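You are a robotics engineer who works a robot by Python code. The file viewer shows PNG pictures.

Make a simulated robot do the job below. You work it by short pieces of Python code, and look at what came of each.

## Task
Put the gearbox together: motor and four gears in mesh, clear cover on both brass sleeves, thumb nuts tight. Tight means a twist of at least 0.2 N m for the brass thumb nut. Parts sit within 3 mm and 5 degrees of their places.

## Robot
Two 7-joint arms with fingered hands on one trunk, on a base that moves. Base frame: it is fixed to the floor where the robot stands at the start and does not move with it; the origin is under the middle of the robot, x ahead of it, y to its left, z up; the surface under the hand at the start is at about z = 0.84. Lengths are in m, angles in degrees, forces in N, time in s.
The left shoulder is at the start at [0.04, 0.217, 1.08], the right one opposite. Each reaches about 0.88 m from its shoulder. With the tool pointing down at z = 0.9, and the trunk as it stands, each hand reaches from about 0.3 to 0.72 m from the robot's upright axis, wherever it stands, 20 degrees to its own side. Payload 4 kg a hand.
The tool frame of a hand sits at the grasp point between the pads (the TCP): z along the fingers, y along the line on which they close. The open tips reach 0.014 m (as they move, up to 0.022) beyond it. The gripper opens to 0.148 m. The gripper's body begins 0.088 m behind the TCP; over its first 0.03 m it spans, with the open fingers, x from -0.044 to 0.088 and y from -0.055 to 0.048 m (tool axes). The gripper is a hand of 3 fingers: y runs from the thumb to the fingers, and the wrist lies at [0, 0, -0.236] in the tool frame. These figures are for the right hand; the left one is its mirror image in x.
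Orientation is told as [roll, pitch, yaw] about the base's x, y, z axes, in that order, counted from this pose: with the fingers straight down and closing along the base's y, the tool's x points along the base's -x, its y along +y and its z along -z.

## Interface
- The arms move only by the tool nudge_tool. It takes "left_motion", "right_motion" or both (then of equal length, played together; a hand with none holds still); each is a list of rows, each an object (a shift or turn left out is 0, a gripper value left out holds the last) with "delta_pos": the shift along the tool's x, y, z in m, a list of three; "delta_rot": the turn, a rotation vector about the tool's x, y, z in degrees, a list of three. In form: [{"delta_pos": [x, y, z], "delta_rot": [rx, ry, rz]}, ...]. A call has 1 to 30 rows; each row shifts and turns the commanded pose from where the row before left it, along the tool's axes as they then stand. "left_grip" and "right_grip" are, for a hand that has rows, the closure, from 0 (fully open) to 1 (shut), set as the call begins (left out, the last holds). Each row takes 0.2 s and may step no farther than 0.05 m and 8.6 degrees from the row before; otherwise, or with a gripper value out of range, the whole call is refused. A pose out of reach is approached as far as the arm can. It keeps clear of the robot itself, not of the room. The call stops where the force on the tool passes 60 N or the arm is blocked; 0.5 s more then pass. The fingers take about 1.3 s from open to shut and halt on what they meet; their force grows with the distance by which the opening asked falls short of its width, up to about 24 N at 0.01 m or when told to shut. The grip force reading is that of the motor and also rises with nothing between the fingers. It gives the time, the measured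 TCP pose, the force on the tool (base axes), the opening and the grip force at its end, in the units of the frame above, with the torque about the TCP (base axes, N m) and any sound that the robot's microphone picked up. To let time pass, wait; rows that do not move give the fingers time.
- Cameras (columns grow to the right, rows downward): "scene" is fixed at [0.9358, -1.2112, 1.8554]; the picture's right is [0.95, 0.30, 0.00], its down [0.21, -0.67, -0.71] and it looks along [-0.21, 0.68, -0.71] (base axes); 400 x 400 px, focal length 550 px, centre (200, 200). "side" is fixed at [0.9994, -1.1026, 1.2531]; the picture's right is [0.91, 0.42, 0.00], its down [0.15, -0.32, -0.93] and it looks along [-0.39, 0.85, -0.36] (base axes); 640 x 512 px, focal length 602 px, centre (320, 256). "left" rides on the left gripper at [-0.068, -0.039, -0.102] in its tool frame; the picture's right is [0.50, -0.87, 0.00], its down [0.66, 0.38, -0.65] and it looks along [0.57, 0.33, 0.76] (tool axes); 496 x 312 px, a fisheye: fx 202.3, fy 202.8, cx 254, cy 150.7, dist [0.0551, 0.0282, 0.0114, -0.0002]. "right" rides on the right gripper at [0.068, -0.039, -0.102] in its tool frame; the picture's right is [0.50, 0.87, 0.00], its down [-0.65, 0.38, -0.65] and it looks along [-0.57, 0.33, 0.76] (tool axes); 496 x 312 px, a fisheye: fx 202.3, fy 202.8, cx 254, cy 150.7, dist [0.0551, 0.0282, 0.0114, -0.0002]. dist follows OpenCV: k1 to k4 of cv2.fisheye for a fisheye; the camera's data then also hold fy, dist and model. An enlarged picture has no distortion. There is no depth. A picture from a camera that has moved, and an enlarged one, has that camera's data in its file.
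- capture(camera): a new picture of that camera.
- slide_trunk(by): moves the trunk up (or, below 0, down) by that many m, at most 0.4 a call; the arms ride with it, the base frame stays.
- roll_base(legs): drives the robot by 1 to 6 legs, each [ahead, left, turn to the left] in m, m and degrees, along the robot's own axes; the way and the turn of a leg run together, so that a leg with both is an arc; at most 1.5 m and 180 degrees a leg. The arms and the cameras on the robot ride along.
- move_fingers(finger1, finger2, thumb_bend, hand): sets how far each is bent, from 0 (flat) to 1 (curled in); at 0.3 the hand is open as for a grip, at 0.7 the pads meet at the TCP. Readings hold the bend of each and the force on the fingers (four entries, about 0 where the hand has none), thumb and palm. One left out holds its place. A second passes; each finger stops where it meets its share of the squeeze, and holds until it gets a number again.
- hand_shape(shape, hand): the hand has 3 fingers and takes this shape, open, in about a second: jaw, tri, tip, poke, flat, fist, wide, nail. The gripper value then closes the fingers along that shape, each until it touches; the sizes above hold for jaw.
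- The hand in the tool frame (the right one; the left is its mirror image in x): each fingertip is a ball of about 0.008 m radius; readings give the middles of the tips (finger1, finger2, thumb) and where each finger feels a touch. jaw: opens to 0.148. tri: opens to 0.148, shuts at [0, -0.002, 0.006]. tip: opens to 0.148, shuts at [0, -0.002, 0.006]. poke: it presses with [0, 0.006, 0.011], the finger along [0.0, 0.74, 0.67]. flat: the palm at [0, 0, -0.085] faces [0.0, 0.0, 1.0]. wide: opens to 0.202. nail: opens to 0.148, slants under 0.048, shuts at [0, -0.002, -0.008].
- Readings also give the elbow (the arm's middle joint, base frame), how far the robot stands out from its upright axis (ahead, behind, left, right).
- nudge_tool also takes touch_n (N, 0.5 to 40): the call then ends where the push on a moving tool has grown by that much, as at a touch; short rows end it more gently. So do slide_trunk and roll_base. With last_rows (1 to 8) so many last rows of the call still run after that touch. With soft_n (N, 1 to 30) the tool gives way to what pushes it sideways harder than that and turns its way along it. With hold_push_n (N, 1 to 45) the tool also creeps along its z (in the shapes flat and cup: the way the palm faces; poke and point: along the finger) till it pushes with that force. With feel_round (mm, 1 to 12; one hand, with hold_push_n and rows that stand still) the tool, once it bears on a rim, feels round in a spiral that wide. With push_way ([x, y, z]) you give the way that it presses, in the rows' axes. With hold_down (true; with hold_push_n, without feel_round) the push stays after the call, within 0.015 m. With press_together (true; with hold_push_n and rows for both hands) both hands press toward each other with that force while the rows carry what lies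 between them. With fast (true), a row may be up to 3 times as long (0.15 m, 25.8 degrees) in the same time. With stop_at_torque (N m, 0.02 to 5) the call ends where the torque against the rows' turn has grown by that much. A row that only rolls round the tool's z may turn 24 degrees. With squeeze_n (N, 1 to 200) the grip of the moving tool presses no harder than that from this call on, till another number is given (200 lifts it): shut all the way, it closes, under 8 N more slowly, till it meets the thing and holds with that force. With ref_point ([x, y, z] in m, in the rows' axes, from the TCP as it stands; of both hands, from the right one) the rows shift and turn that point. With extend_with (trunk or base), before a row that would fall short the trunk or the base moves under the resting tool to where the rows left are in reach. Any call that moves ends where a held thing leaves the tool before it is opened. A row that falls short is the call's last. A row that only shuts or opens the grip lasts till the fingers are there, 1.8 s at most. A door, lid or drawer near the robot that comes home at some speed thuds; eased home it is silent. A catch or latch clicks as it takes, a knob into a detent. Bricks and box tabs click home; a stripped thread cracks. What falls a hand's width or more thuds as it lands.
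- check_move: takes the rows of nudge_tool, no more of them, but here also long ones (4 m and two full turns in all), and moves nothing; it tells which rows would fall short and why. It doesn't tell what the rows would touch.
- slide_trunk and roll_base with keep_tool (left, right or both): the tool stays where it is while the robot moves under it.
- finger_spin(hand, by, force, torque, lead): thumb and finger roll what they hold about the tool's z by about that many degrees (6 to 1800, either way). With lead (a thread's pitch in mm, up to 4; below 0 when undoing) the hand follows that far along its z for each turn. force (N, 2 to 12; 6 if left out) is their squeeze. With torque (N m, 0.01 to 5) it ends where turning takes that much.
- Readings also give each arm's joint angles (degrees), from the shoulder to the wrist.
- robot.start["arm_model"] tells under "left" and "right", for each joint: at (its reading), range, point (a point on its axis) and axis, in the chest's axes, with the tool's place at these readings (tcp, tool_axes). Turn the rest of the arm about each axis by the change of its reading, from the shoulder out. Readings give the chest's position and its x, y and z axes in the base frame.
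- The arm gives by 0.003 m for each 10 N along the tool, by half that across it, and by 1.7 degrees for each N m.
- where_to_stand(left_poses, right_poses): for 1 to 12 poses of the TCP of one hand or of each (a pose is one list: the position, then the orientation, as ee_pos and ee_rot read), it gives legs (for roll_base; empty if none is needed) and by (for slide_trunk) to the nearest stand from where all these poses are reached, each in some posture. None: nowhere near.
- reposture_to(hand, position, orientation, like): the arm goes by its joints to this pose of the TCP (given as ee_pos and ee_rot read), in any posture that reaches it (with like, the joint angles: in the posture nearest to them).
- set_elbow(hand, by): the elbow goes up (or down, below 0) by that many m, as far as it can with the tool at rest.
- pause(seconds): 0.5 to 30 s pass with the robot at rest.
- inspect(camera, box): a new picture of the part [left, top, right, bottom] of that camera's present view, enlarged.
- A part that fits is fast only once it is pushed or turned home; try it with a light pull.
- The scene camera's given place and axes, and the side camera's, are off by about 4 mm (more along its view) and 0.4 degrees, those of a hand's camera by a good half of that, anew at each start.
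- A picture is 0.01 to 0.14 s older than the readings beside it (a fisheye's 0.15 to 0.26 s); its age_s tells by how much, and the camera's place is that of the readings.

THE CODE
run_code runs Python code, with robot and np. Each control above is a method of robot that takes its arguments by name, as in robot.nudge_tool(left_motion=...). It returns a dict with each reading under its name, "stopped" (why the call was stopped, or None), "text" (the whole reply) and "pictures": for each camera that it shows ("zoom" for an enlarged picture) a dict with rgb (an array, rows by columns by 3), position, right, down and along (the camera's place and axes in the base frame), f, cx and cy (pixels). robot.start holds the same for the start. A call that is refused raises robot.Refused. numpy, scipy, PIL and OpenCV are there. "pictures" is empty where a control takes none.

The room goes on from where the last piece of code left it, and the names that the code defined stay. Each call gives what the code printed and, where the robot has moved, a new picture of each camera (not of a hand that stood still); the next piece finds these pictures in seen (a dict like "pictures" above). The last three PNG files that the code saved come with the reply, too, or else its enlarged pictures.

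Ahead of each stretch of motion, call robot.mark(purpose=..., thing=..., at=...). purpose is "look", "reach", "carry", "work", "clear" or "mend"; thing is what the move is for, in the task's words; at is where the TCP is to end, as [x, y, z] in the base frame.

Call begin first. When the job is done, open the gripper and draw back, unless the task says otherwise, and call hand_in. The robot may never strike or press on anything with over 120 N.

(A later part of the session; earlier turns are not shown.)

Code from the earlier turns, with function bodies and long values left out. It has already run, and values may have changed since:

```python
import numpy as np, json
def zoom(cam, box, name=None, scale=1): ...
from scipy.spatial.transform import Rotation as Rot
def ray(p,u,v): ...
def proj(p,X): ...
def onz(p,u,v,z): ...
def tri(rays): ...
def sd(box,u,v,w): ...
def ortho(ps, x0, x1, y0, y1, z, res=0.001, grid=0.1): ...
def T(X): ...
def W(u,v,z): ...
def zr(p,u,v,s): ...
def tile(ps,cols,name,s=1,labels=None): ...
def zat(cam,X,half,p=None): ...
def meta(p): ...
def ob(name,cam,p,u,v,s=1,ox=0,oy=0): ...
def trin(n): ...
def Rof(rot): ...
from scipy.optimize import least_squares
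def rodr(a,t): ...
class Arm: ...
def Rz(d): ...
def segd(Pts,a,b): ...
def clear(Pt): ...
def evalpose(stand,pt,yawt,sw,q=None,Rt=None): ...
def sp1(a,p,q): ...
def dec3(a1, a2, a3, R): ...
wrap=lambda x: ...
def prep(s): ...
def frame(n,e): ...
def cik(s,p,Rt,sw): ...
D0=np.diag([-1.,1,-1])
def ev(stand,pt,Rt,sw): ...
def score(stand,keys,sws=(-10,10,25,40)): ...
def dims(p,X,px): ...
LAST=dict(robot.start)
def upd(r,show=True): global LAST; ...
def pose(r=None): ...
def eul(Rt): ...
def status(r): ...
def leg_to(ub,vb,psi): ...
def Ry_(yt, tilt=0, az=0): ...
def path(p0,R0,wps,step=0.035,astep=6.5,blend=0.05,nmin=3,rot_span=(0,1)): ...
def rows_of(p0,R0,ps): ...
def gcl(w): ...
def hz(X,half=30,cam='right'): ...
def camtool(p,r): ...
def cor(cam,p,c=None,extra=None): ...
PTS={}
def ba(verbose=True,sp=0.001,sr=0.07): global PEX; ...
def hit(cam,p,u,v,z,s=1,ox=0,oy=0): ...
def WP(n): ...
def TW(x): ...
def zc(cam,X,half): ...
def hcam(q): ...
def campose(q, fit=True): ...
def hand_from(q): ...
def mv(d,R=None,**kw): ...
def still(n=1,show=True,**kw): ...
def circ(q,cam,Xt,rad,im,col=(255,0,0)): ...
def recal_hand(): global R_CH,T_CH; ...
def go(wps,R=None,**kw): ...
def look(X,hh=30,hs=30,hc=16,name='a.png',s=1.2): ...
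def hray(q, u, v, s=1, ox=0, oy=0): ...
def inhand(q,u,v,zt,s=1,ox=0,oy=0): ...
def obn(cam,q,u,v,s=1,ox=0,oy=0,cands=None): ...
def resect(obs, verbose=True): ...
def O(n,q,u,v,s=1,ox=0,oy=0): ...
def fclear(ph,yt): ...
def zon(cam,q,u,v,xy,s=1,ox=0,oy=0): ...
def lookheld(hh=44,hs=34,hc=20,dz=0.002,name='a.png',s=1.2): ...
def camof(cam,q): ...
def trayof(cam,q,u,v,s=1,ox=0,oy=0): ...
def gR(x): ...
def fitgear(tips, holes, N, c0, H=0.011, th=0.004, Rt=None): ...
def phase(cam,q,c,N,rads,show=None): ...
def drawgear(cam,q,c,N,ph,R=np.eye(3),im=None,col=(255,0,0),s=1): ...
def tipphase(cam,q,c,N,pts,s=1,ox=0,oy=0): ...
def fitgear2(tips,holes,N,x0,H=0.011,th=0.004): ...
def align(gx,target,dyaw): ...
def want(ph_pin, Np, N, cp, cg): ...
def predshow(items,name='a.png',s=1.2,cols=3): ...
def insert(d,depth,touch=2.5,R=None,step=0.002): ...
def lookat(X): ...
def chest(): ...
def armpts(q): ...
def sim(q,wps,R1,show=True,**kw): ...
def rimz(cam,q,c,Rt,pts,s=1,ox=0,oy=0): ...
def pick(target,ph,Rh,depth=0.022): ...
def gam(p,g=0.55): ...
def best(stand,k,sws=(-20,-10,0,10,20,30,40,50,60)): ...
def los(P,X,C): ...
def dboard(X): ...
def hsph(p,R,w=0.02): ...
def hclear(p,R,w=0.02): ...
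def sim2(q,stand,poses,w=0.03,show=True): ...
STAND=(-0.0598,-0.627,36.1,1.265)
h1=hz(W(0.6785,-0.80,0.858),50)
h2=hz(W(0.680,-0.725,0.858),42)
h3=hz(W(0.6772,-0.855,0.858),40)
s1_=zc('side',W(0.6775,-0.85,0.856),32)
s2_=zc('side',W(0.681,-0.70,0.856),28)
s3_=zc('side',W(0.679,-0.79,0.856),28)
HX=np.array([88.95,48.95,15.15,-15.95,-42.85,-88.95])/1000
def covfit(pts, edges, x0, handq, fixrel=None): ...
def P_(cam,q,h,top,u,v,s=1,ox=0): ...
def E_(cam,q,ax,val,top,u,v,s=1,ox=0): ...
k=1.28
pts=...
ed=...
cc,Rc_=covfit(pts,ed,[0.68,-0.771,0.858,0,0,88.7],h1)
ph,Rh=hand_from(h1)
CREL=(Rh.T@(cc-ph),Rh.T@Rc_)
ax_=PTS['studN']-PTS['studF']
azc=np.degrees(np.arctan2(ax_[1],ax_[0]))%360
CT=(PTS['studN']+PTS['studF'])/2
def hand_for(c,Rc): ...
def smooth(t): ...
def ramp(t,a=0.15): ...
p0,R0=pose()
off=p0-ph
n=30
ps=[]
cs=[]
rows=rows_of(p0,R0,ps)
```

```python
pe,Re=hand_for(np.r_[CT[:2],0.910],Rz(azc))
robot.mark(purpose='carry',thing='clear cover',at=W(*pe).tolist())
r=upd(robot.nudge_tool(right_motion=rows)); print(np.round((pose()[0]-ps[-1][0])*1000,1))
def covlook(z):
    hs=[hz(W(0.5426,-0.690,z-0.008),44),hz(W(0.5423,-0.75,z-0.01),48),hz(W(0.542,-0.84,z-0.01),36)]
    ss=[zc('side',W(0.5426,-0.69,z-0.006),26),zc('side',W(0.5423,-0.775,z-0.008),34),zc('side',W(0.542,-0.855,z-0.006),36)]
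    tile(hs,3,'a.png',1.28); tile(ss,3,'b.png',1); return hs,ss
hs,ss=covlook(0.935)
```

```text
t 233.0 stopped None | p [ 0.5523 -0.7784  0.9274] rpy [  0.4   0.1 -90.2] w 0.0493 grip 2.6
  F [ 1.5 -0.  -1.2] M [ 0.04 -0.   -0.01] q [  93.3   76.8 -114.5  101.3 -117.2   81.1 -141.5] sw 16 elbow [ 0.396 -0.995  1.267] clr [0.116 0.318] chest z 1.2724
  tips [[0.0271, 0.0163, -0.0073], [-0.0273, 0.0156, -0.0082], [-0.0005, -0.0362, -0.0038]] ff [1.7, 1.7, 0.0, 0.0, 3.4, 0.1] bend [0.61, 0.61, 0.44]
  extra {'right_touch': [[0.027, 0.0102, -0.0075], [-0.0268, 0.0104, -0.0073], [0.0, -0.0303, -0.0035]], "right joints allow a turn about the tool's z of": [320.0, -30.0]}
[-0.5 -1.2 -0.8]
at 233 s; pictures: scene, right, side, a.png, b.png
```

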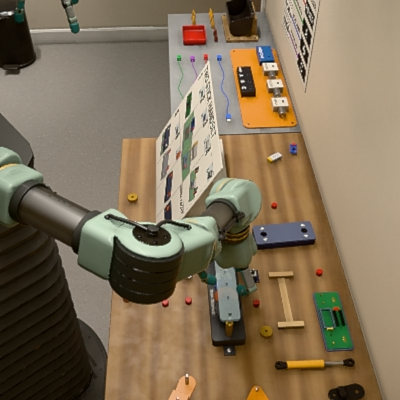

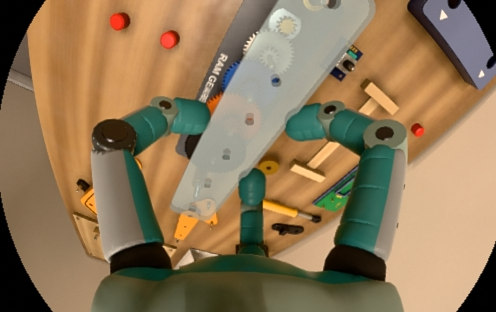

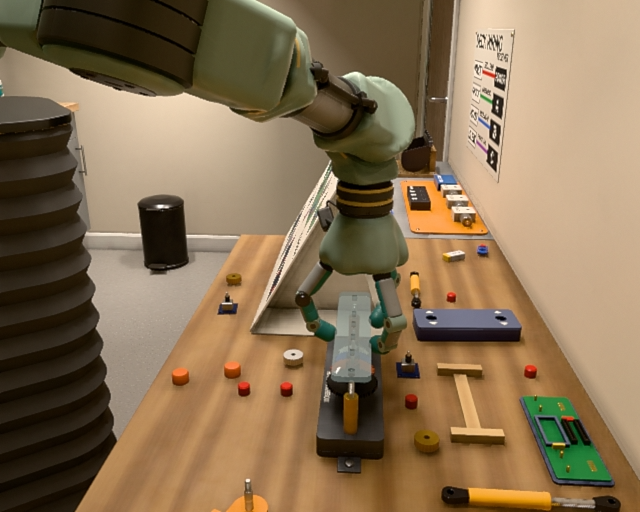

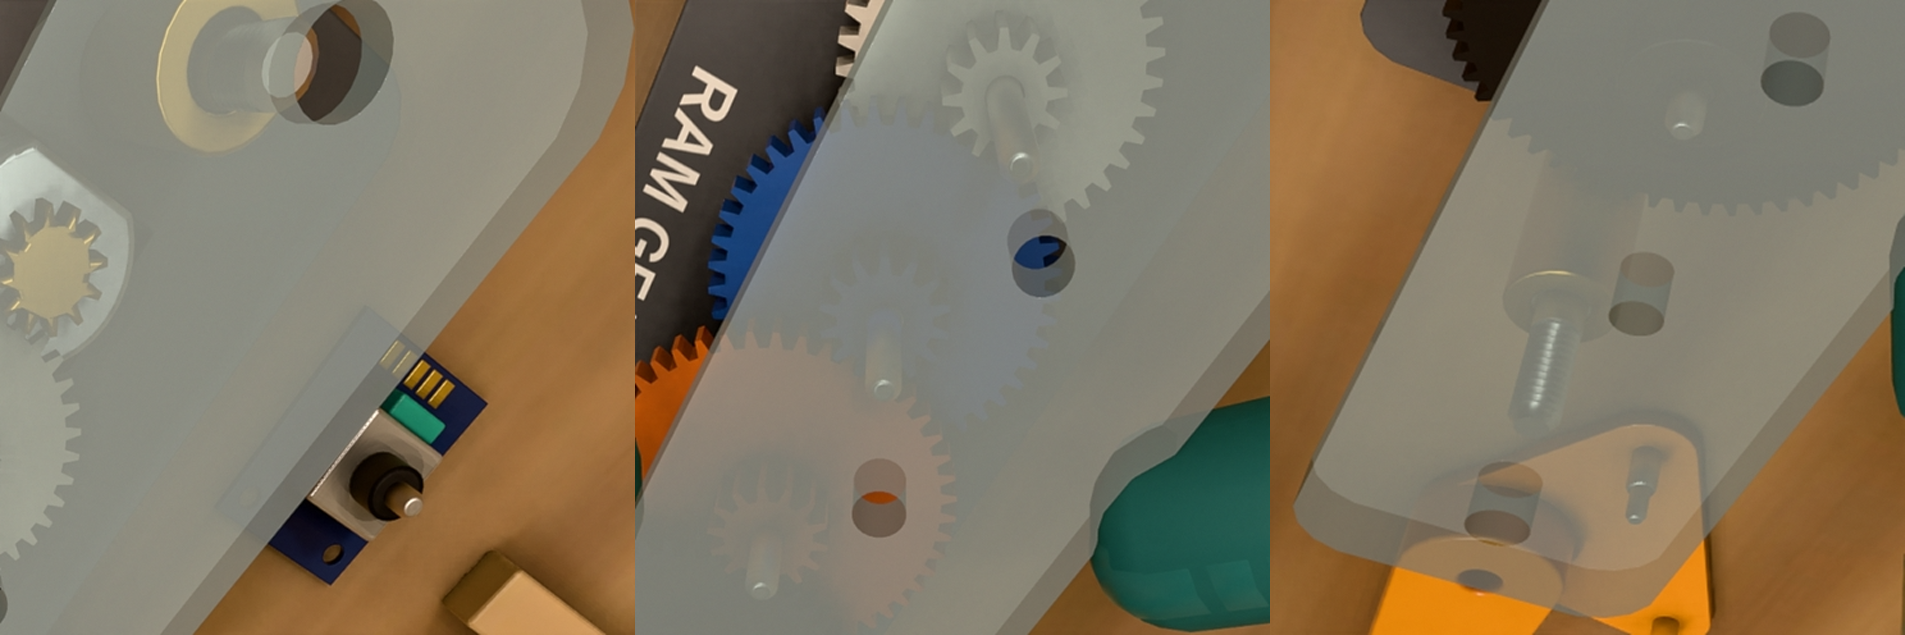

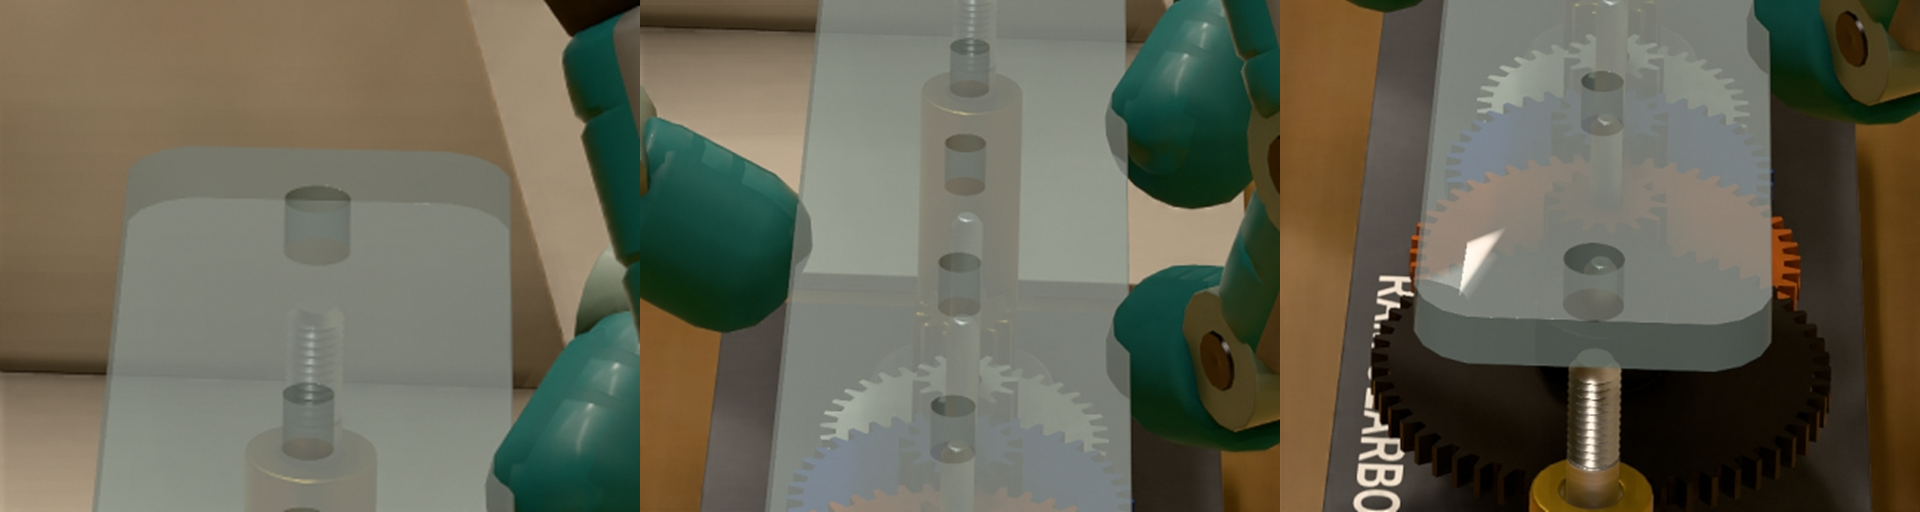

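```python
def covfit2(pts,edges,fixed,x0,handq):
    def pose_(x): return x[:3],Rot.from_euler('xyz',x[3:6],degrees=True).as_matrix()
    def rr(cam,q,u,v,x):
        o,d=ray(cor(cam,q,extra=x[6:12] if cam=='right' else x[15:21]),u,v); return T(o),T(d)
    def res(x):
        c,R=pose_(x); th=x[12]; o_=[]
        for cam,q,h,top,u,v in pts:
            o,d=rr(cam,q,u,v,x); X=c+R@np.array([HX[h],0,0 if top else -th]); o_+=list(np.cross(X-o,d)/(0.00012 if cam=='right' else 0.0002))
        for cam,n,q,u,v in fixed:
            o,d=rr(cam,q,u,v,x); o_+=list(np.cross(PTS[n]-o,d)/(0.00015 if cam=='right' else 0.0002))
        for cam,q,ax,val,top,u,v in edges:
            o,d=rr(cam,q,u,v,x); val={'W':x[13],'-W':-x[13],'L':x[14],'-L':-x[14]}[val]
            P0=np.zeros(3); P0[ax]=val; P0[2]=0 if top else -th; e=R[:,1-ax]; n=np.cross(e,d); n/=np.linalg.norm(n); o_.append((c+R@P0-o)@n/0.00015)
        return np.r_[o_,x[6:9]/0.0015,x[9:12]/np.radians(0.2),(th-0.006)/0.0003,(x[13]-0.02)/0.0003,(x[14]-0.1017)/0.001,x[15:18]/0.0003,x[18:21]/np.radians(0.02)]
    s=least_squares(res,np.r_[x0,np.zeros(6),0.006,0.02,0.1,np.zeros(6)],x_scale=np.r_[[1e-3]*3,[0.1]*3,[1e-3]*15])
    PEX[tuple(np.round(handq['position'],4))]=s.x[6:12]
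    C=np.linalg.inv(s.jac.T@s.jac); print('fit',np.round(s.x[:3],4),np.round(s.x[3:6],2),'+-',np.round(np.sqrt(np.diag(C))[:6]*[1e3,1e3,1e3,1,1,1],2),'th,W,L',np.round(s.x[12:15]*1000,2),'rms',np.sqrt(np.mean(s.fun**2)).round(2),'ex',np.round(s.x[6:9]*1000,2),np.round(np.degrees(s.x[9:12]),2))
    c,R=pose_(s.x)
    for h,n in zip((5,4,3,2,1,0),('studF','s1','s2','s3','s4','studN')): print('  ',n,np.round((PTS[n]-(c+R@np.array([HX[h],0,-s.x[12]])))*1000,2))
    return c,R
def F_(cam,n,q,u,v,s=1,ox=0): return (cam,n,q,(u-ox)/s,v/s)
H,S=hs,ss
pts=[P_('right',H[0],5,1,345,60,k),P_('right',H[0],5,0,315,62,k),P_('right',H[1],4,1,1043.5,266.5,k,635),P_('right',H[1],4,0,1038,238.5,k,635),P_('right',H[1],3,1,879,514,k,635),P_('right',H[1],3,0,880,481,k,635),
P_('right',H[2],2,1,1792,83,k,1270),P_('right',H[2],2,0,1800,34,k,1270),P_('right',H[2],1,1,1636.5,317,k,1270),P_('right',H[2],1,0,1646.5,270,k,1270),P_('right',H[2],0,1,1497.5,524,k,1270),P_('right',H[2],0,0,1510,479,k,1270),
P_('side',S[0],5,1,318,198),P_('side',S[0],5,0,317,251),P_('side',S[0],4,1,308.5,395),P_('side',S[0],4,0,307,447),
P_('side',S[1],3,1,965.5,143,1,640),P_('side',S[1],3,0,964.5,186,1,640),P_('side',S[1],2,1,960,262,1,640),P_('side',S[1],2,0,959,307,1,640),P_('side',S[1],1,1,953.5,406,1,640),P_('side',S[1],1,0,952,453,1,640),
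P_('side',S[2],0,1,1594,259,1,1280),P_('side',S[2],0,0,1592.5,304,1,1280)]
fx=[F_('right','studF',H[0],287,63,k),F_('right','s1',H[1],1020,162,k,635),F_('right','s2',H[1],884,389,k,635),F_('right','s3',H[1],761,587,k,635),F_('right','s4',H[2],1682,130,k,1270),F_('right','studN',H[2],1530,421,k,1270),
F_('side','studF',S[0],316,313),F_('side','s1',S[1],967,216,1,640),F_('side','s2',S[1],961.5,320,1,640),F_('side','s3',S[1],955.5,447,1,640),F_('side','studN',S[2],1596,358,1,1280)]
ed=[E_('right',H[1],1,'-W',1,893,0,k,635),E_('right',H[1],1,'W',1,1270,333,k,635),E_('right',H[2],1,'-W',1,1549,0,k,1270),E_('right',H[2],1,'W',1,1880,325,k,1270),E_('right',H[0],1,'W',1,191,635,k),
E_('side',S[0],0,'-L',1,190,147),E_('side',S[0],0,'-L',1,450,153),E_('side',S[0],0,'-L',0,190,198),E_('side',S[0],0,'-L',0,450,204),E_('side',S[2],0,'L',1,1475,318,1,1280),E_('side',S[2],0,'L',1,1715,324,1,1280),E_('side',S[2],0,'L',0,1475,364,1,1280),E_('side',S[2],0,'L',0,1715,371,1,1280)]
cc,Rc_=covfit2(pts,ed,fx,[0.542,-0.776,0.935,0,0,269.8],H[0])
ph,Rh=hand_from(H[0]); print(ph,pose()[0],np.round(Rot.from_matrix(Rh@D0).as_euler('xyz',degrees=True),2))
CREL=(Rh.T@(cc-ph),Rh.T@Rc_); print(np.round(CREL[0]*1000,2),np.round(CREL[1],3))
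for t in LAST['right_touch']: print(np.round(Rc_.T@(ph+Rh@np.array(t)-cc)*1000,1))
```

```text
fit [ 0.542  -0.7764  0.9347] [  0.55  -0.16 269.64] +- [0.07 0.08 0.09 0.24 0.06 0.04] th,W,L [  5.85  19.78 101.62] rms 0.6 ex [-0.75  0.07 -1.74] [ 0.13  0.15 -0.05]
   studF [-0.08  0.19 -6.76]
   s1 [  0.08   0.21 -18.6 ]
   s2 [  0.07   0.17 -18.92]
   s3 [  0.17   0.18 -19.03]
   s4 [  0.19   0.2  -19.09]
   studN [ 0.42  0.2  -7.25]
[ 0.5522 -0.7774  0.9267] [ 0.5523 -0.7784  0.9274] [  0.32   0.21 -90.31]
[  0.95 -10.07  -7.99] [[-1.    -0.001  0.006]
 [-0.001  1.    -0.004]
 [-0.006 -0.004 -1.   ]]
[-26.1  20.2  -0.4]
[27.7 20.5 -1. ]
[  0.9 -20.2  -4.4]
at 233 s; pictures: none, as the robot has not moved
```

```python
p0,R0=pose()
pe,Re=hand_for(np.r_[CT[:2],cc[2]],Rz(azc)); dR=Re@Rh.T; d=pe-ph; print(np.round(d*1000,2),np.round(np.degrees(Rot.from_matrix(dR).as_rotvec()),2))
insert(d,0.016,touch=2.0,R=dR@R0,step=0.0015)
hs,ss=covlook(0.925)
```

```text
[ 0.15  0.23 -0.1 ] [0.16 0.55 0.16]
t 236.4 stopped None | p [ 0.5522 -0.7777  0.912 ] rpy [  0.3   0.1 -89.7] w 0.0493 grip 3.4
  F [-1.3 -0.3 -0.5] M [ 0.01 -0.01 -0.01] q [  90.9   75.9 -114.6  100.1 -116.7   78.2 -140.8] sw 18 elbow [ 0.398 -0.99   1.264] clr [0.111 0.315] chest z 1.2724
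  tips [[0.0271, 0.0163, -0.0073], [-0.0273, 0.0156, -0.0082], [-0.0005, -0.0362, -0.0038]] ff [1.7, 1.4, 0.0, 0.0, 3.1, 0.0] bend [0.61, 0.61, 0.44]
  extra {'right_touch': [[0.0265, 0.0101, -0.0064], [-0.0265, 0.01, -0.0084], [-0.0002, -0.0305, -0.0043]], "right joints allow a turn about the tool's z of": [320.0, -30.0]}
  went [ -0.1   0.7 -15.4]
at 236 s; pictures: scene, right, side, a.png, b.png
```

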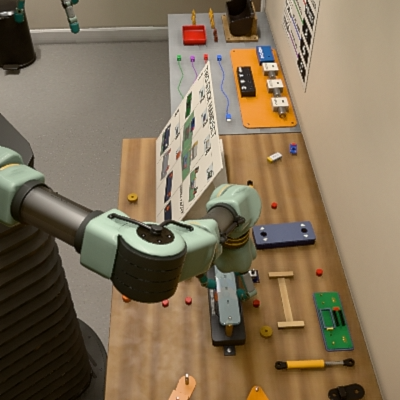

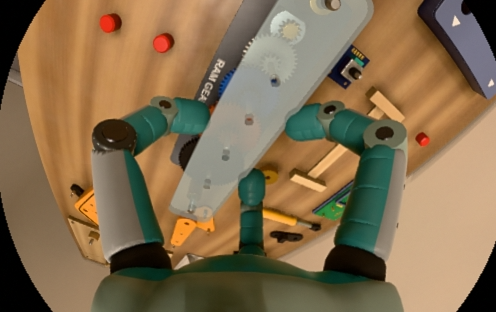

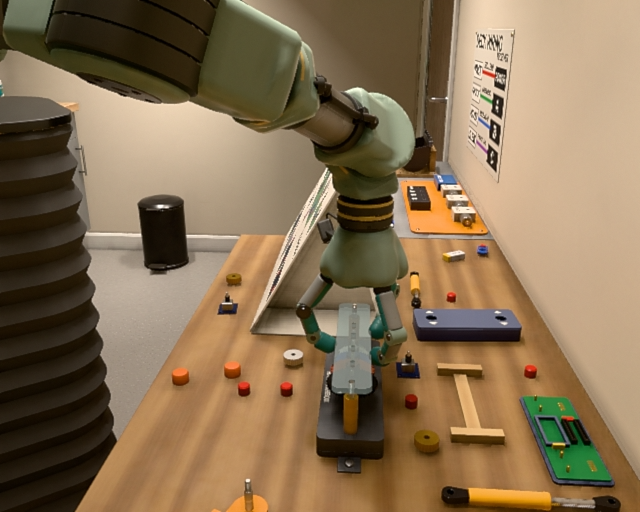

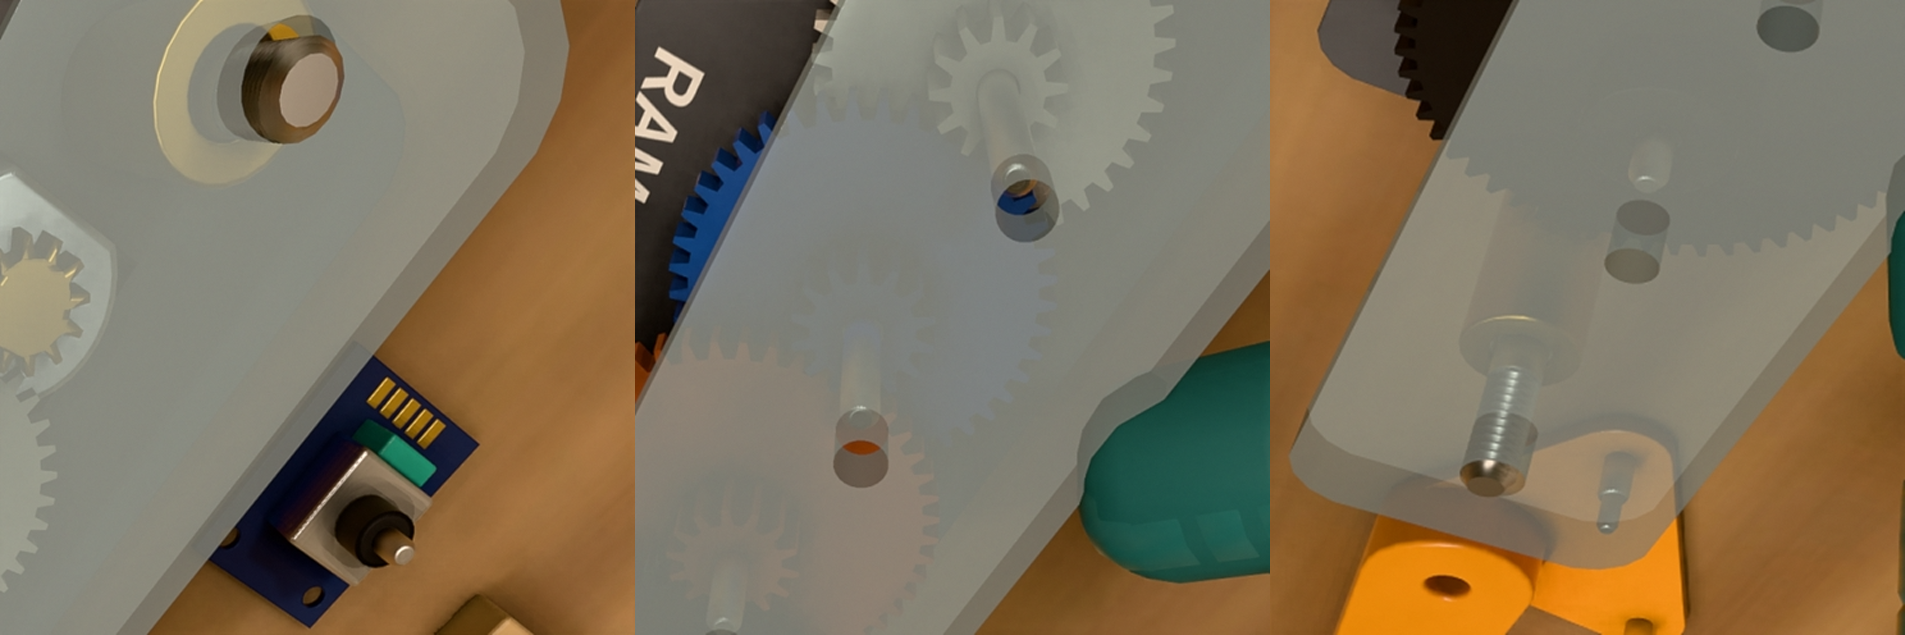

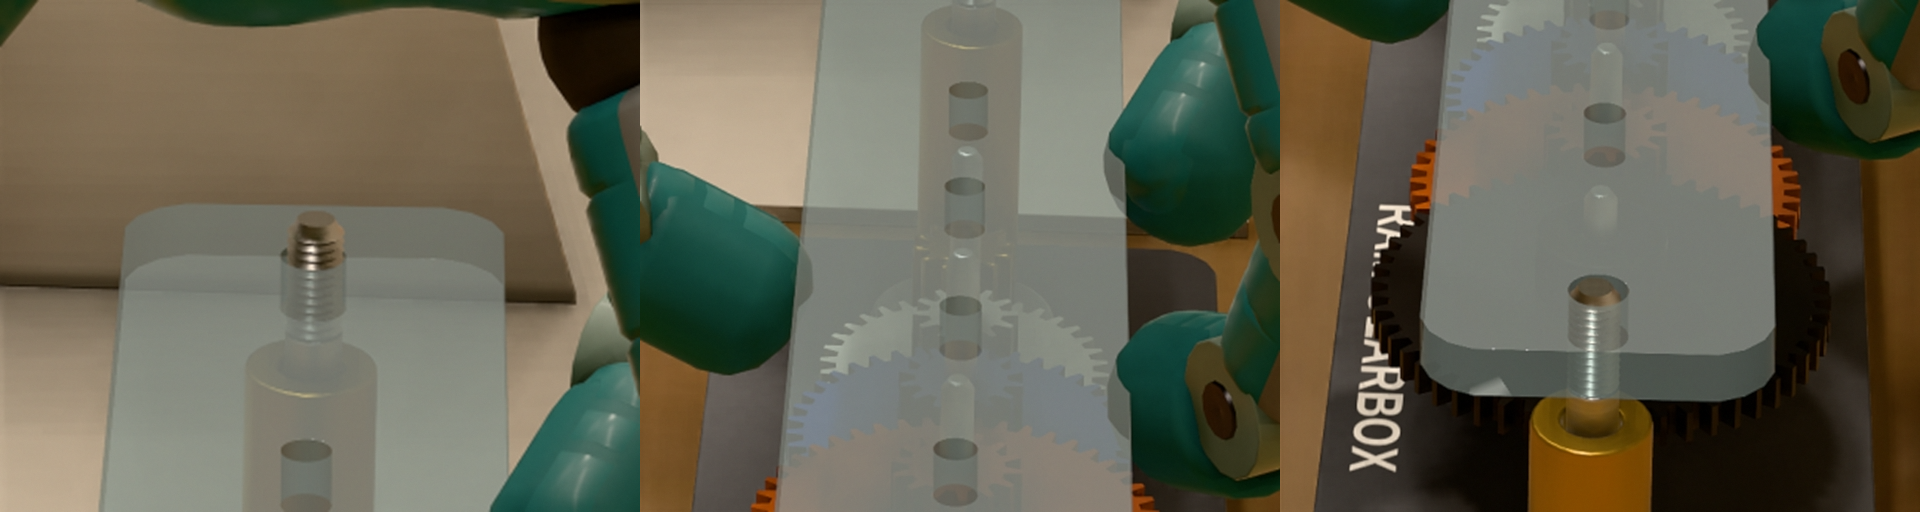

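```python
H,S=hs,ss
pts=[P_('right',H[0],5,1,290,78.5,k),P_('right',H[1],4,1,1027,211,k,635),P_('right',H[1],4,0,1020,182,k,635),P_('right',H[1],3,1,860.5,464,k,635),P_('right',H[1],3,0,861,431,k,635),
P_('right',H[2],2,1,1788,30,k,1270),P_('right',H[2],1,1,1632,266,k,1270),P_('right',H[2],1,0,1643,218,k,1270),P_('right',H[2],0,1,1492,477,k,1270),P_('right',H[2],0,0,1504,433,k,1270),
P_('side',S[0],5,1,313.5,257),P_('side',S[0],5,0,312.5,310),P_('side',S[0],4,1,306,451),
P_('side',S[1],4,1,968.5,90,1,640),P_('side',S[1],4,0,968,132,1,640),P_('side',S[1],3,1,965,187,1,640),P_('side',S[1],3,0,964,230,1,640),P_('side',S[1],2,1,960.5,305,1,640),P_('side',S[1],2,0,960,350,1,640),P_('side',S[1],1,1,955.5,450,1,640),P_('side',S[1],1,0,955,495,1,640),
P_('side',S[2],0,1,1598.5,291,1,1280),P_('side',S[2],0,0,1597,336,1,1280)]
fx=[F_('right','studF',H[0],308.5,89,k),F_('right','s1',H[1],1015,175,k,635),F_('right','s2',H[1],860,415,k,635),F_('right','s4',H[2],1645,184,k,1270),F_('right','studN',H[2],1486,485,k,1270),
F_('side','studF',S[0],316,219),F_('side','s1',S[1],967,150,1,640),F_('side','s2',S[1],961.5,254,1,640),F_('side','s3',S[1],955.5,381,1,640),F_('side','studN',S[2],1595.5,287,1,1280),F_('side','s4',S[2],1600.5,191,1,1280)]
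ed=[E_('right',H[1],1,'-W',1,838,0,k,635),E_('right',H[1],1,'W',1,1270,268,k,635),E_('right',H[2],1,'-W',1,1523,0,k,1270),E_('right',H[0],1,'W',1,146,635,k),
E_('side',S[0],0,'-L',1,190,204),E_('side',S[0],0,'-L',1,445,208),E_('side',S[2],0,'L',1,1480,348,1,1280),E_('side',S[2],0,'L',1,1715,355,1,1280)]
cc,Rc_=covfit2(pts,ed,fx,[0.542,-0.776,0.92,0,0,269.8],H[0])
ph,Rh=hand_from(H[0]); print(ph,pose()[0],np.round(Rot.from_matrix(Rh@D0).as_euler('xyz',degrees=True),2))
CREL=(Rh.T@(cc-ph),Rh.T@Rc_); print(np.round(CREL[0]*1000,2),np.round(CREL[1],3))
pe,Re=hand_for(np.r_[CT[:2],cc[2]],Rz(azc)); dR=Re@Rh.T; d=pe-ph; print(np.round(d*1000,2),np.round(np.degrees(Rot.from_matrix(dR).as_rotvec()),2))
```

```text
fit [ 0.5423 -0.7758  0.9193] [  0.53  -1.16 269.98] +- [0.06 0.09 0.09 0.32 0.06 0.04] th,W,L [  5.91  19.91 101.74] rms 0.58 ex [ 0.61  0.57 -0.93] [ 0.22 -0.05  0.02]
   studF [ 0.15 -0.33 10.19]
   s1 [ 0.03 -0.31 -2.45]
   s2 [-0.13 -0.36 -3.24]
   s3 [-0.22 -0.36 -3.9 ]
   s4 [-0.41 -0.34 -4.54]
   studN [-0.41 -0.35  6.6 ]
[ 0.5527 -0.7763  0.9112] [ 0.5522 -0.7777  0.912 ] [  0.37   0.27 -89.81]
[  0.64 -10.29  -8.19] [[-1.    -0.003  0.025]
 [-0.004  1.    -0.003]
 [-0.025 -0.003 -1.   ]]
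[-0.15 -0.33 -0.11] [ 1.16  0.53 -0.19]
at 236 s; pictures: none, as the robot has not moved
```

```python
p0,R0=pose()
insert(d,0.0105,touch=2.5,R=dR@R0,step=0.0012)
hs,ss=covlook(0.918)
```

```text
t 239.7 stopped stopped in row 11 (right hand): the force on the tool changed by as much as was asked; the commanded pose now lies on the row's line, as far along as the tool got | p [ 0.5531 -0.7766  0.9016] rpy [ -0.6   1.7 -89.9] w 0.0489 grip 1.7
  F [-0.3 -0.5  0.6] M [-0.01 -0.02 -0.01] q [  89.    75.8 -114.1   98.6 -114.1   75.4 -141.8] sw 19 elbow [ 0.399 -0.987  1.258] clr [0.114 0.315] chest z 1.2724
  tips [[0.0271, 0.0157, -0.0074], [-0.0273, 0.0156, -0.0082], [-0.0005, -0.0362, -0.0038]] ff [1.3, 1.0, 0.1, 0.1, 3.3, 0.0] bend [0.61, 0.61, 0.44]
  extra {'right_touch': [[0.0273, 0.0102, -0.0085], [-0.027, 0.0095, -0.0075], [0.0001, -0.0304, -0.0046]], "right joints allow a turn about the tool's z of": [320.0, -30.0], 'stopped in row 11 (right hand)': "the force on the tool changed by as much as was asked; the commanded pose now lies on the row's line, as far along as the tool got"}
  went [  0.8   1.1 -10.4]
at 240 s; pictures: scene, right, side, a.png, b.png
```

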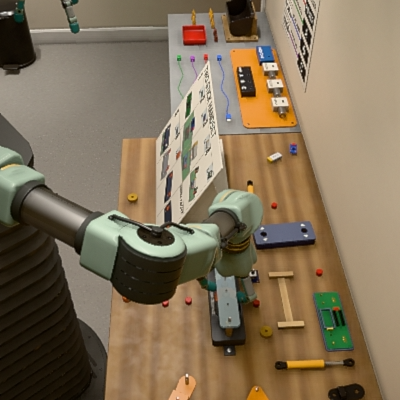

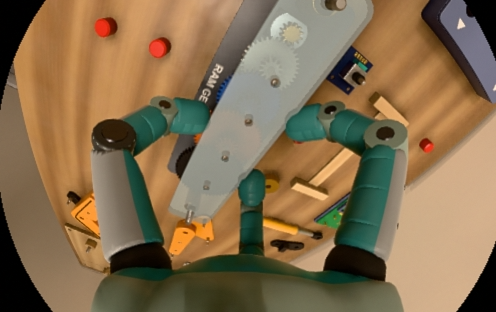

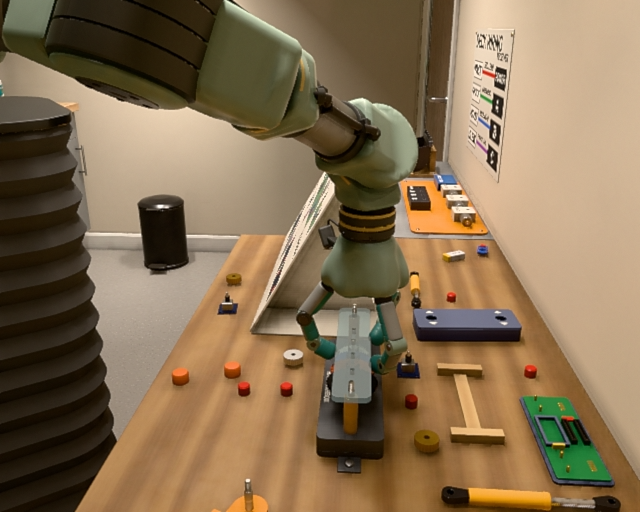

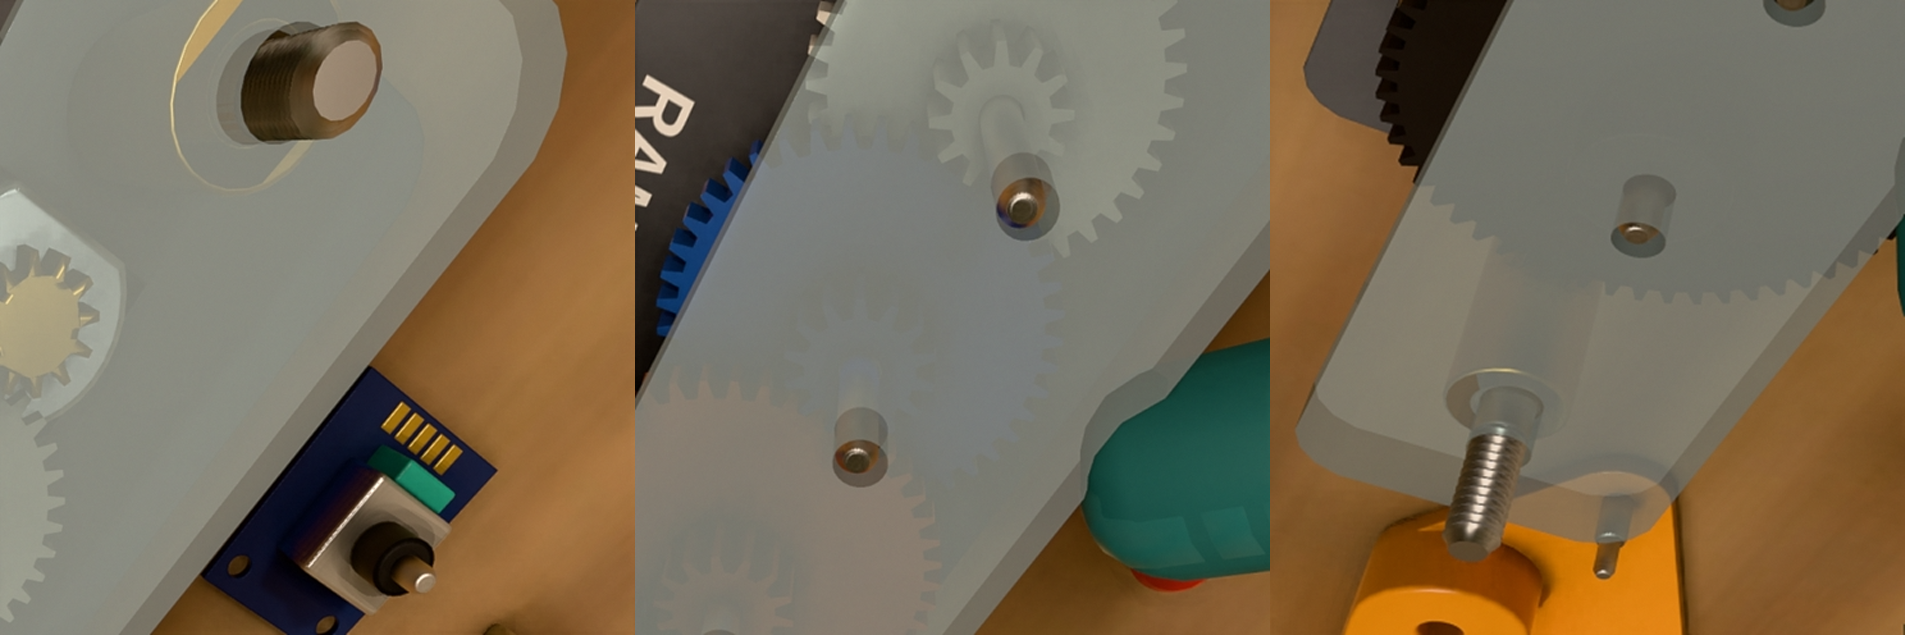

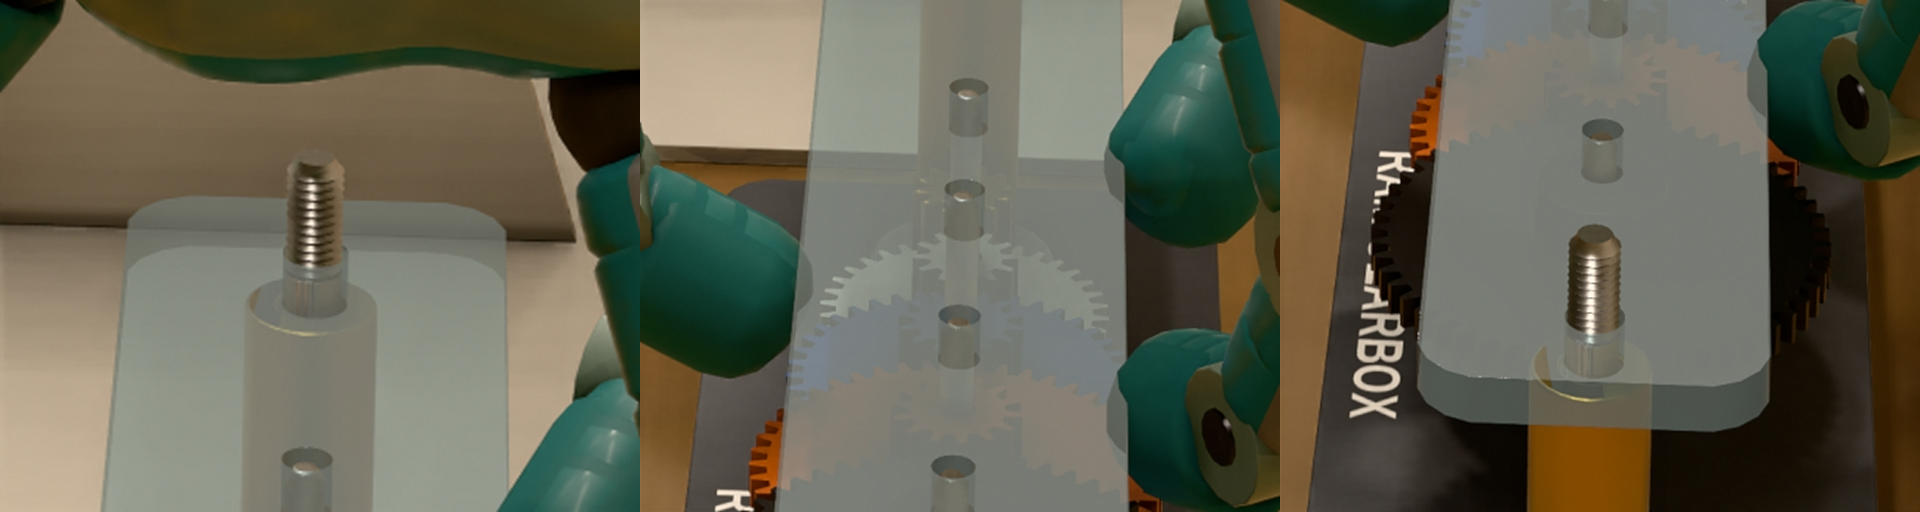

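```python
a=robot.capture(camera='side')['pictures']['side']; b=robot.capture(camera='scene')['pictures']['scene']
print('base corners',hit('side',a,384,441,0.862),hit('side',a,317,441,0.862),hit('side',a,350,447,0.862))
print('block',hit('side',a,451,427,0.851),hit('side',a,451,434,0.851),hit('side',a,504,436,0.851))
print('cap',hit('side',a,411,398,0.850),'ram',hit('side',a,470,496,0.85),hit('side',a,450,494,0.85))
def dbox(X,lo,hi): return np.linalg.norm(np.maximum(0,np.maximum(np.array(lo)-X,X-np.array(hi))))
BOX=[((0.513,-0.885,0.8),(0.571,-0.667,0.862)),((0.522,-0.878,0.904),(0.562,-0.674,0.910)),((0.514,-0.853,0.86),(0.570,-0.70,0.897)),((0.535,-0.872,0.86),(0.549,-0.858,0.904)),((0.539,-0.868,0.9),(0.545,-0.862,0.922)),((0.5396,-0.690,0.9),(0.5456,-0.684,0.922)),((0.652,-0.850,0.8),(0.704,-0.834,0.851))]
def gclear(p,R,w): 
    return min((dbox(x,*bx)-r,i) for x,r in hsph(np.array(p),R,w) for i,bx in enumerate(BOX))
for yt in (175,180,185,190,195,200): print(yt,gclear((0.622,-0.8565,0.8405),Ry_(yt),0.036))
for yt in (30,45,130,140,150,160,255,270): print('nut1',yt,round(hclear((0.3317,-0.438,0.8405),Ry_(yt),0.036),4))
```

```text
base corners [ 0.5762 -0.8795  0.862 ] [ 0.5085 -0.8841  0.862 ] [ 0.542  -0.8912  0.862 ]
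block [ 0.6498 -0.8368  0.851 ] [ 0.6481 -0.8489  0.851 ] [ 0.7034 -0.8485  0.851 ]
cap [ 0.6109 -0.7836  0.85  ] ram [ 0.6537 -0.9378  0.85  ] [ 0.6356 -0.9364  0.85  ]
175 (np.float64(-0.006676636988032548), 0)
180 (np.float64(-0.004646399999999929), 0)
185 (np.float64(-0.0022754189409538023), 0)
190 (np.float64(0.0009906889440417389), 0)
195 (np.float64(0.004061076262991325), 6)
200 (np.float64(0.0016185060485753352), 6)
nut1 30 0.0286
nut1 45 0.0189
nut1 130 0.0154
nut1 140 0.0135
nut1 150 0.0125
nut1 160 0.0135
nut1 255 0.0189
nut1 270 0.0286
at 240 s; pictures: none, as the robot has not moved
```

```python
robot.mark(purpose='clear',thing='clear cover',at=W(0.556,-0.779,0.935).tolist())
still(1,right_grip=gcl(0.061))
print('fingers',LAST['right_finger forces'])
go([pose()[0]+[0,0,0.012],pose()[0]+[0.002,-0.002,0.034]],step=0.012,blend=0.006)
N2=PTS['nut2']; Rg=Ry_(197)
robot.mark(purpose='reach',thing='brass thumb nut',at=W(N2[0],N2[1],0.8405).tolist())
BOX[0]=((0.5085,-0.888,0.8),(0.573,-0.667,0.862))
p0,R0=pose(); wps=[(0.60,-0.83,0.945),(0.622,-0.857,0.925),(0.622,-0.857,0.868)]
pp=path(p0,R0,(wps,Rg),step=0.005,astep=2,rot_span=(0,0.62),blend=0.025)
print(min(gclear(p,R,0.04) for p,R in pp)); sim2(np.array(LAST['right_joint angles']),STAND,pp)
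```

```text
t 241.0 stopped None | p [ 0.5535 -0.7765  0.9015] rpy [ -0.5   1.7 -89.9] w 0.0607 grip 0.2
  F [ 0.7 -0.2  0.1] M [-0.02  0.02  0.  ] q [  89.    75.8 -114.1   98.6 -114.2   75.4 -141.7] sw 19 elbow [ 0.399 -0.987  1.258] clr [0.114 0.314] chest z 1.2724
  tips [[0.0338, 0.02, -0.0015], [-0.0327, 0.02, -0.0008], [0.0004, -0.038, -0.0007]] ff [0.0, 0.0, 0.0, 0.1, 0.0, 0.0] bend [0.55, 0.55, 0.46]
  extra {'left_mean force': [0.13, 0.01, 0.07], 'right_mean force': [-0.2, -0.36, 0.18], "right joints allow a turn about the tool's z of": [320.0, -30.0]}
fingers [0.0, 0.0, 0.0, 0.1, 0.0, 0.0]
t 242.5 stopped None | p [ 0.556  -0.7793  0.9363] rpy [ -0.5   1.7 -89.9] w 0.0608 grip 0.1
  F [ 0.5 -0.2  0.4] M [-0.04 -0.04 -0.02] q [  93.4   77.5 -112.7  100.1 -115.2   82.1 -144.9] sw 15 elbow [ 0.391 -0.995  1.268] clr [0.125 0.317] chest z 1.2724
  tips [[0.0338, 0.02, -0.0015], [-0.0329, 0.0189, -0.002], [-0.0002, -0.0388, -0.0008]] ff [0.0, 0.1, 0.0, 0.0, 0.0, 0.0] bend [0.55, 0.55, 0.44]
  extra {"right joints allow a turn about the tool's z of": [320.0, -30.0]}
  err mm [ 0.54 -0.89  0.8 ] deg [0. 0. 0.]
(np.float64(0.016437313408105725), 0)
q [  80.   72. -109.   73. -104.   73.  -92.] sw 24 err 0.0000 arm clr 0.124 hand clr 0.063 margin 26 elbow [ 0.4  -0.98  1.23]
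at 243 s; pictures: scene, right, side
```

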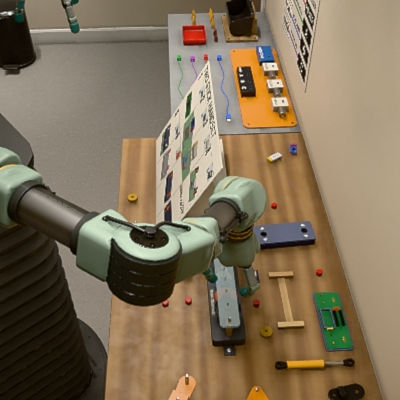

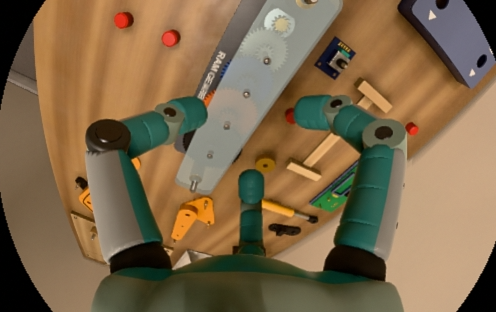

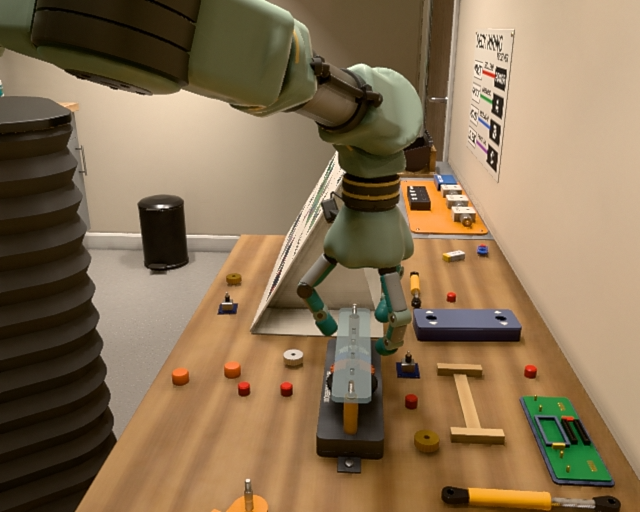

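```python
wps=[(0.60,-0.83,0.945),(0.622,-0.857,0.925),(0.622,-0.857,0.866)]
go(wps,Rg,width=0.034,step=0.018,rot_span=(0,0.65),blend=0.025,astep=7,still=1)
ha=hz(W(*N2),70); sa=zc('side',W(*N2),60); ca_=zc('scene',W(*N2),36)
tile([ha,sa,ca_],3,'a.png',1)
```

```text
t 246.7 stopped None | p [ 0.6203 -0.8576  0.8664] rpy [   0.3   -0.1 -163.1] w 0.0337 grip 0.0
  F [-0.   0.5  0.2] M [0.01 0.02 0.02] q [  81.5   74.  -111.9   75.6 -104.4   70.8  -89.3] sw 25 elbow [ 0.404 -0.98   1.24 ] clr [0.191 0.291] chest z 1.2691
  tips [[0.0206, 0.0118, -0.0077], [-0.0212, 0.0129, -0.0081], [-0.0003, -0.0251, -0.0084]] ff [0.0, 0.1, 0.1, 0.0, 0.1, 0.0] bend [0.66, 0.66, 0.54]
  extra {"right joints allow a turn about the tool's z of": [260.0, -80.0]}
  err mm [-1.7  -0.62  0.4 ] deg [-0.32  0.01 -0.1 ]
at 247 s; pictures: scene, right, side, a.png
```

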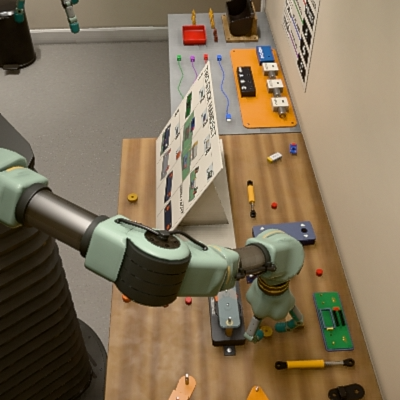

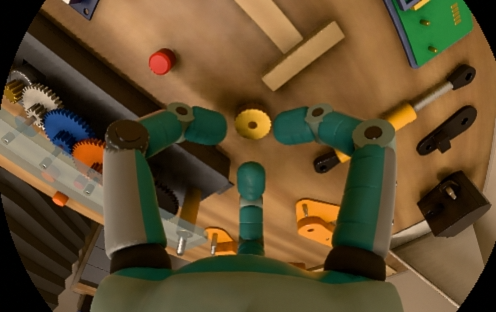

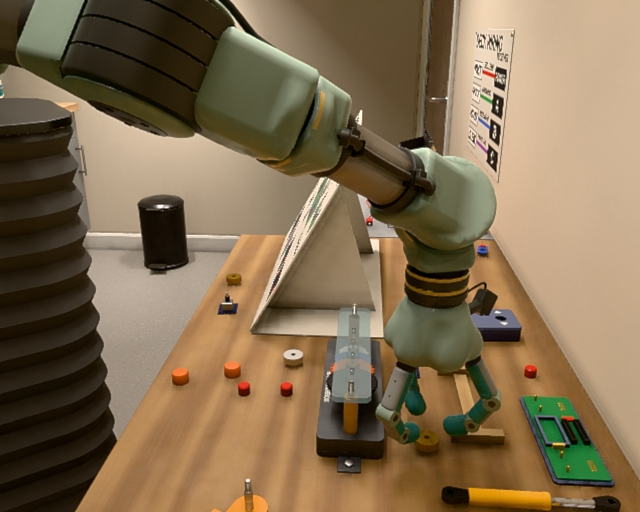

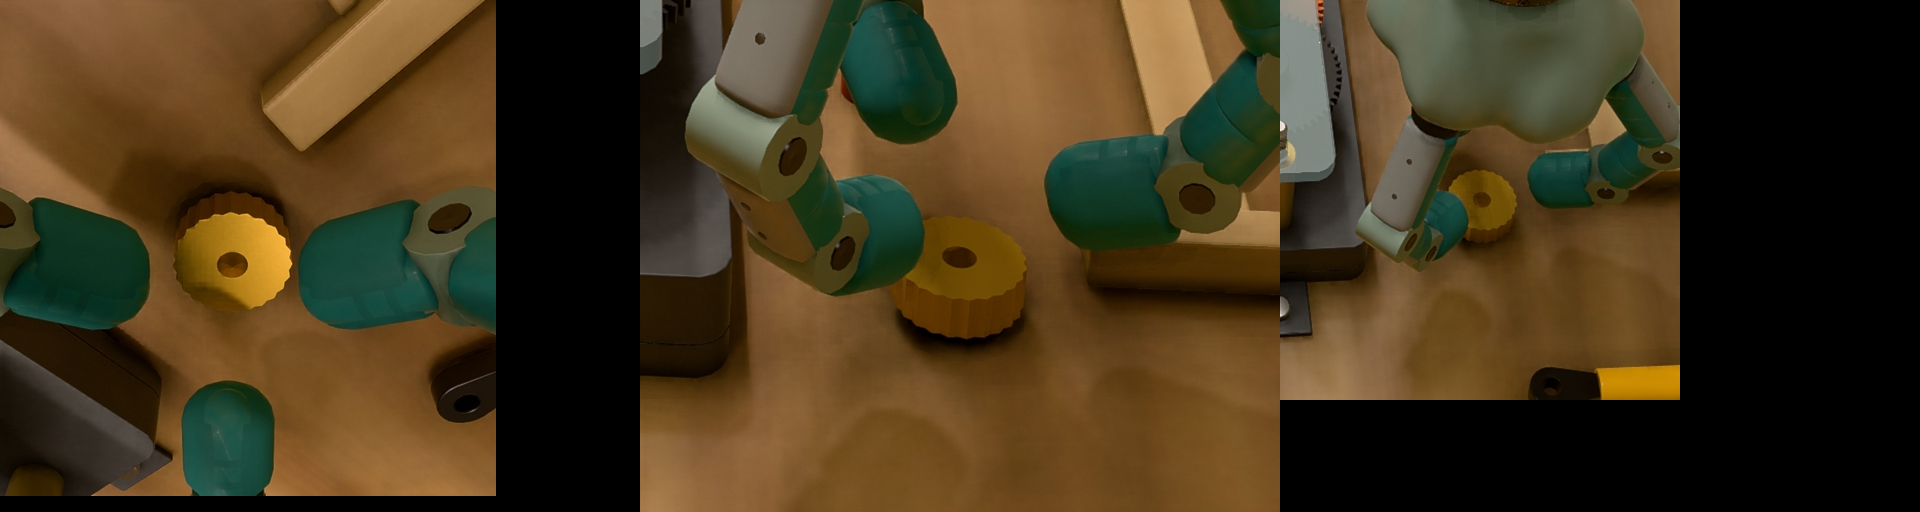

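```python
h2=hz(W(*PTS['studN']),26); h3=hz(W(*N2),24); s2=zc('side',W(*(N2-[0,0,0.004])),20)
tile([h2,h3,s2],3,'a.png',1)
print(hit('side',sa,959.5,257,0.8514,1,640), hit('right',ha,232.5,264,0.8514))
```

```text
[ 0.6221 -0.8565  0.8514] [ 0.6213 -0.8554  0.8514]
at 247 s; pictures: a.png
```

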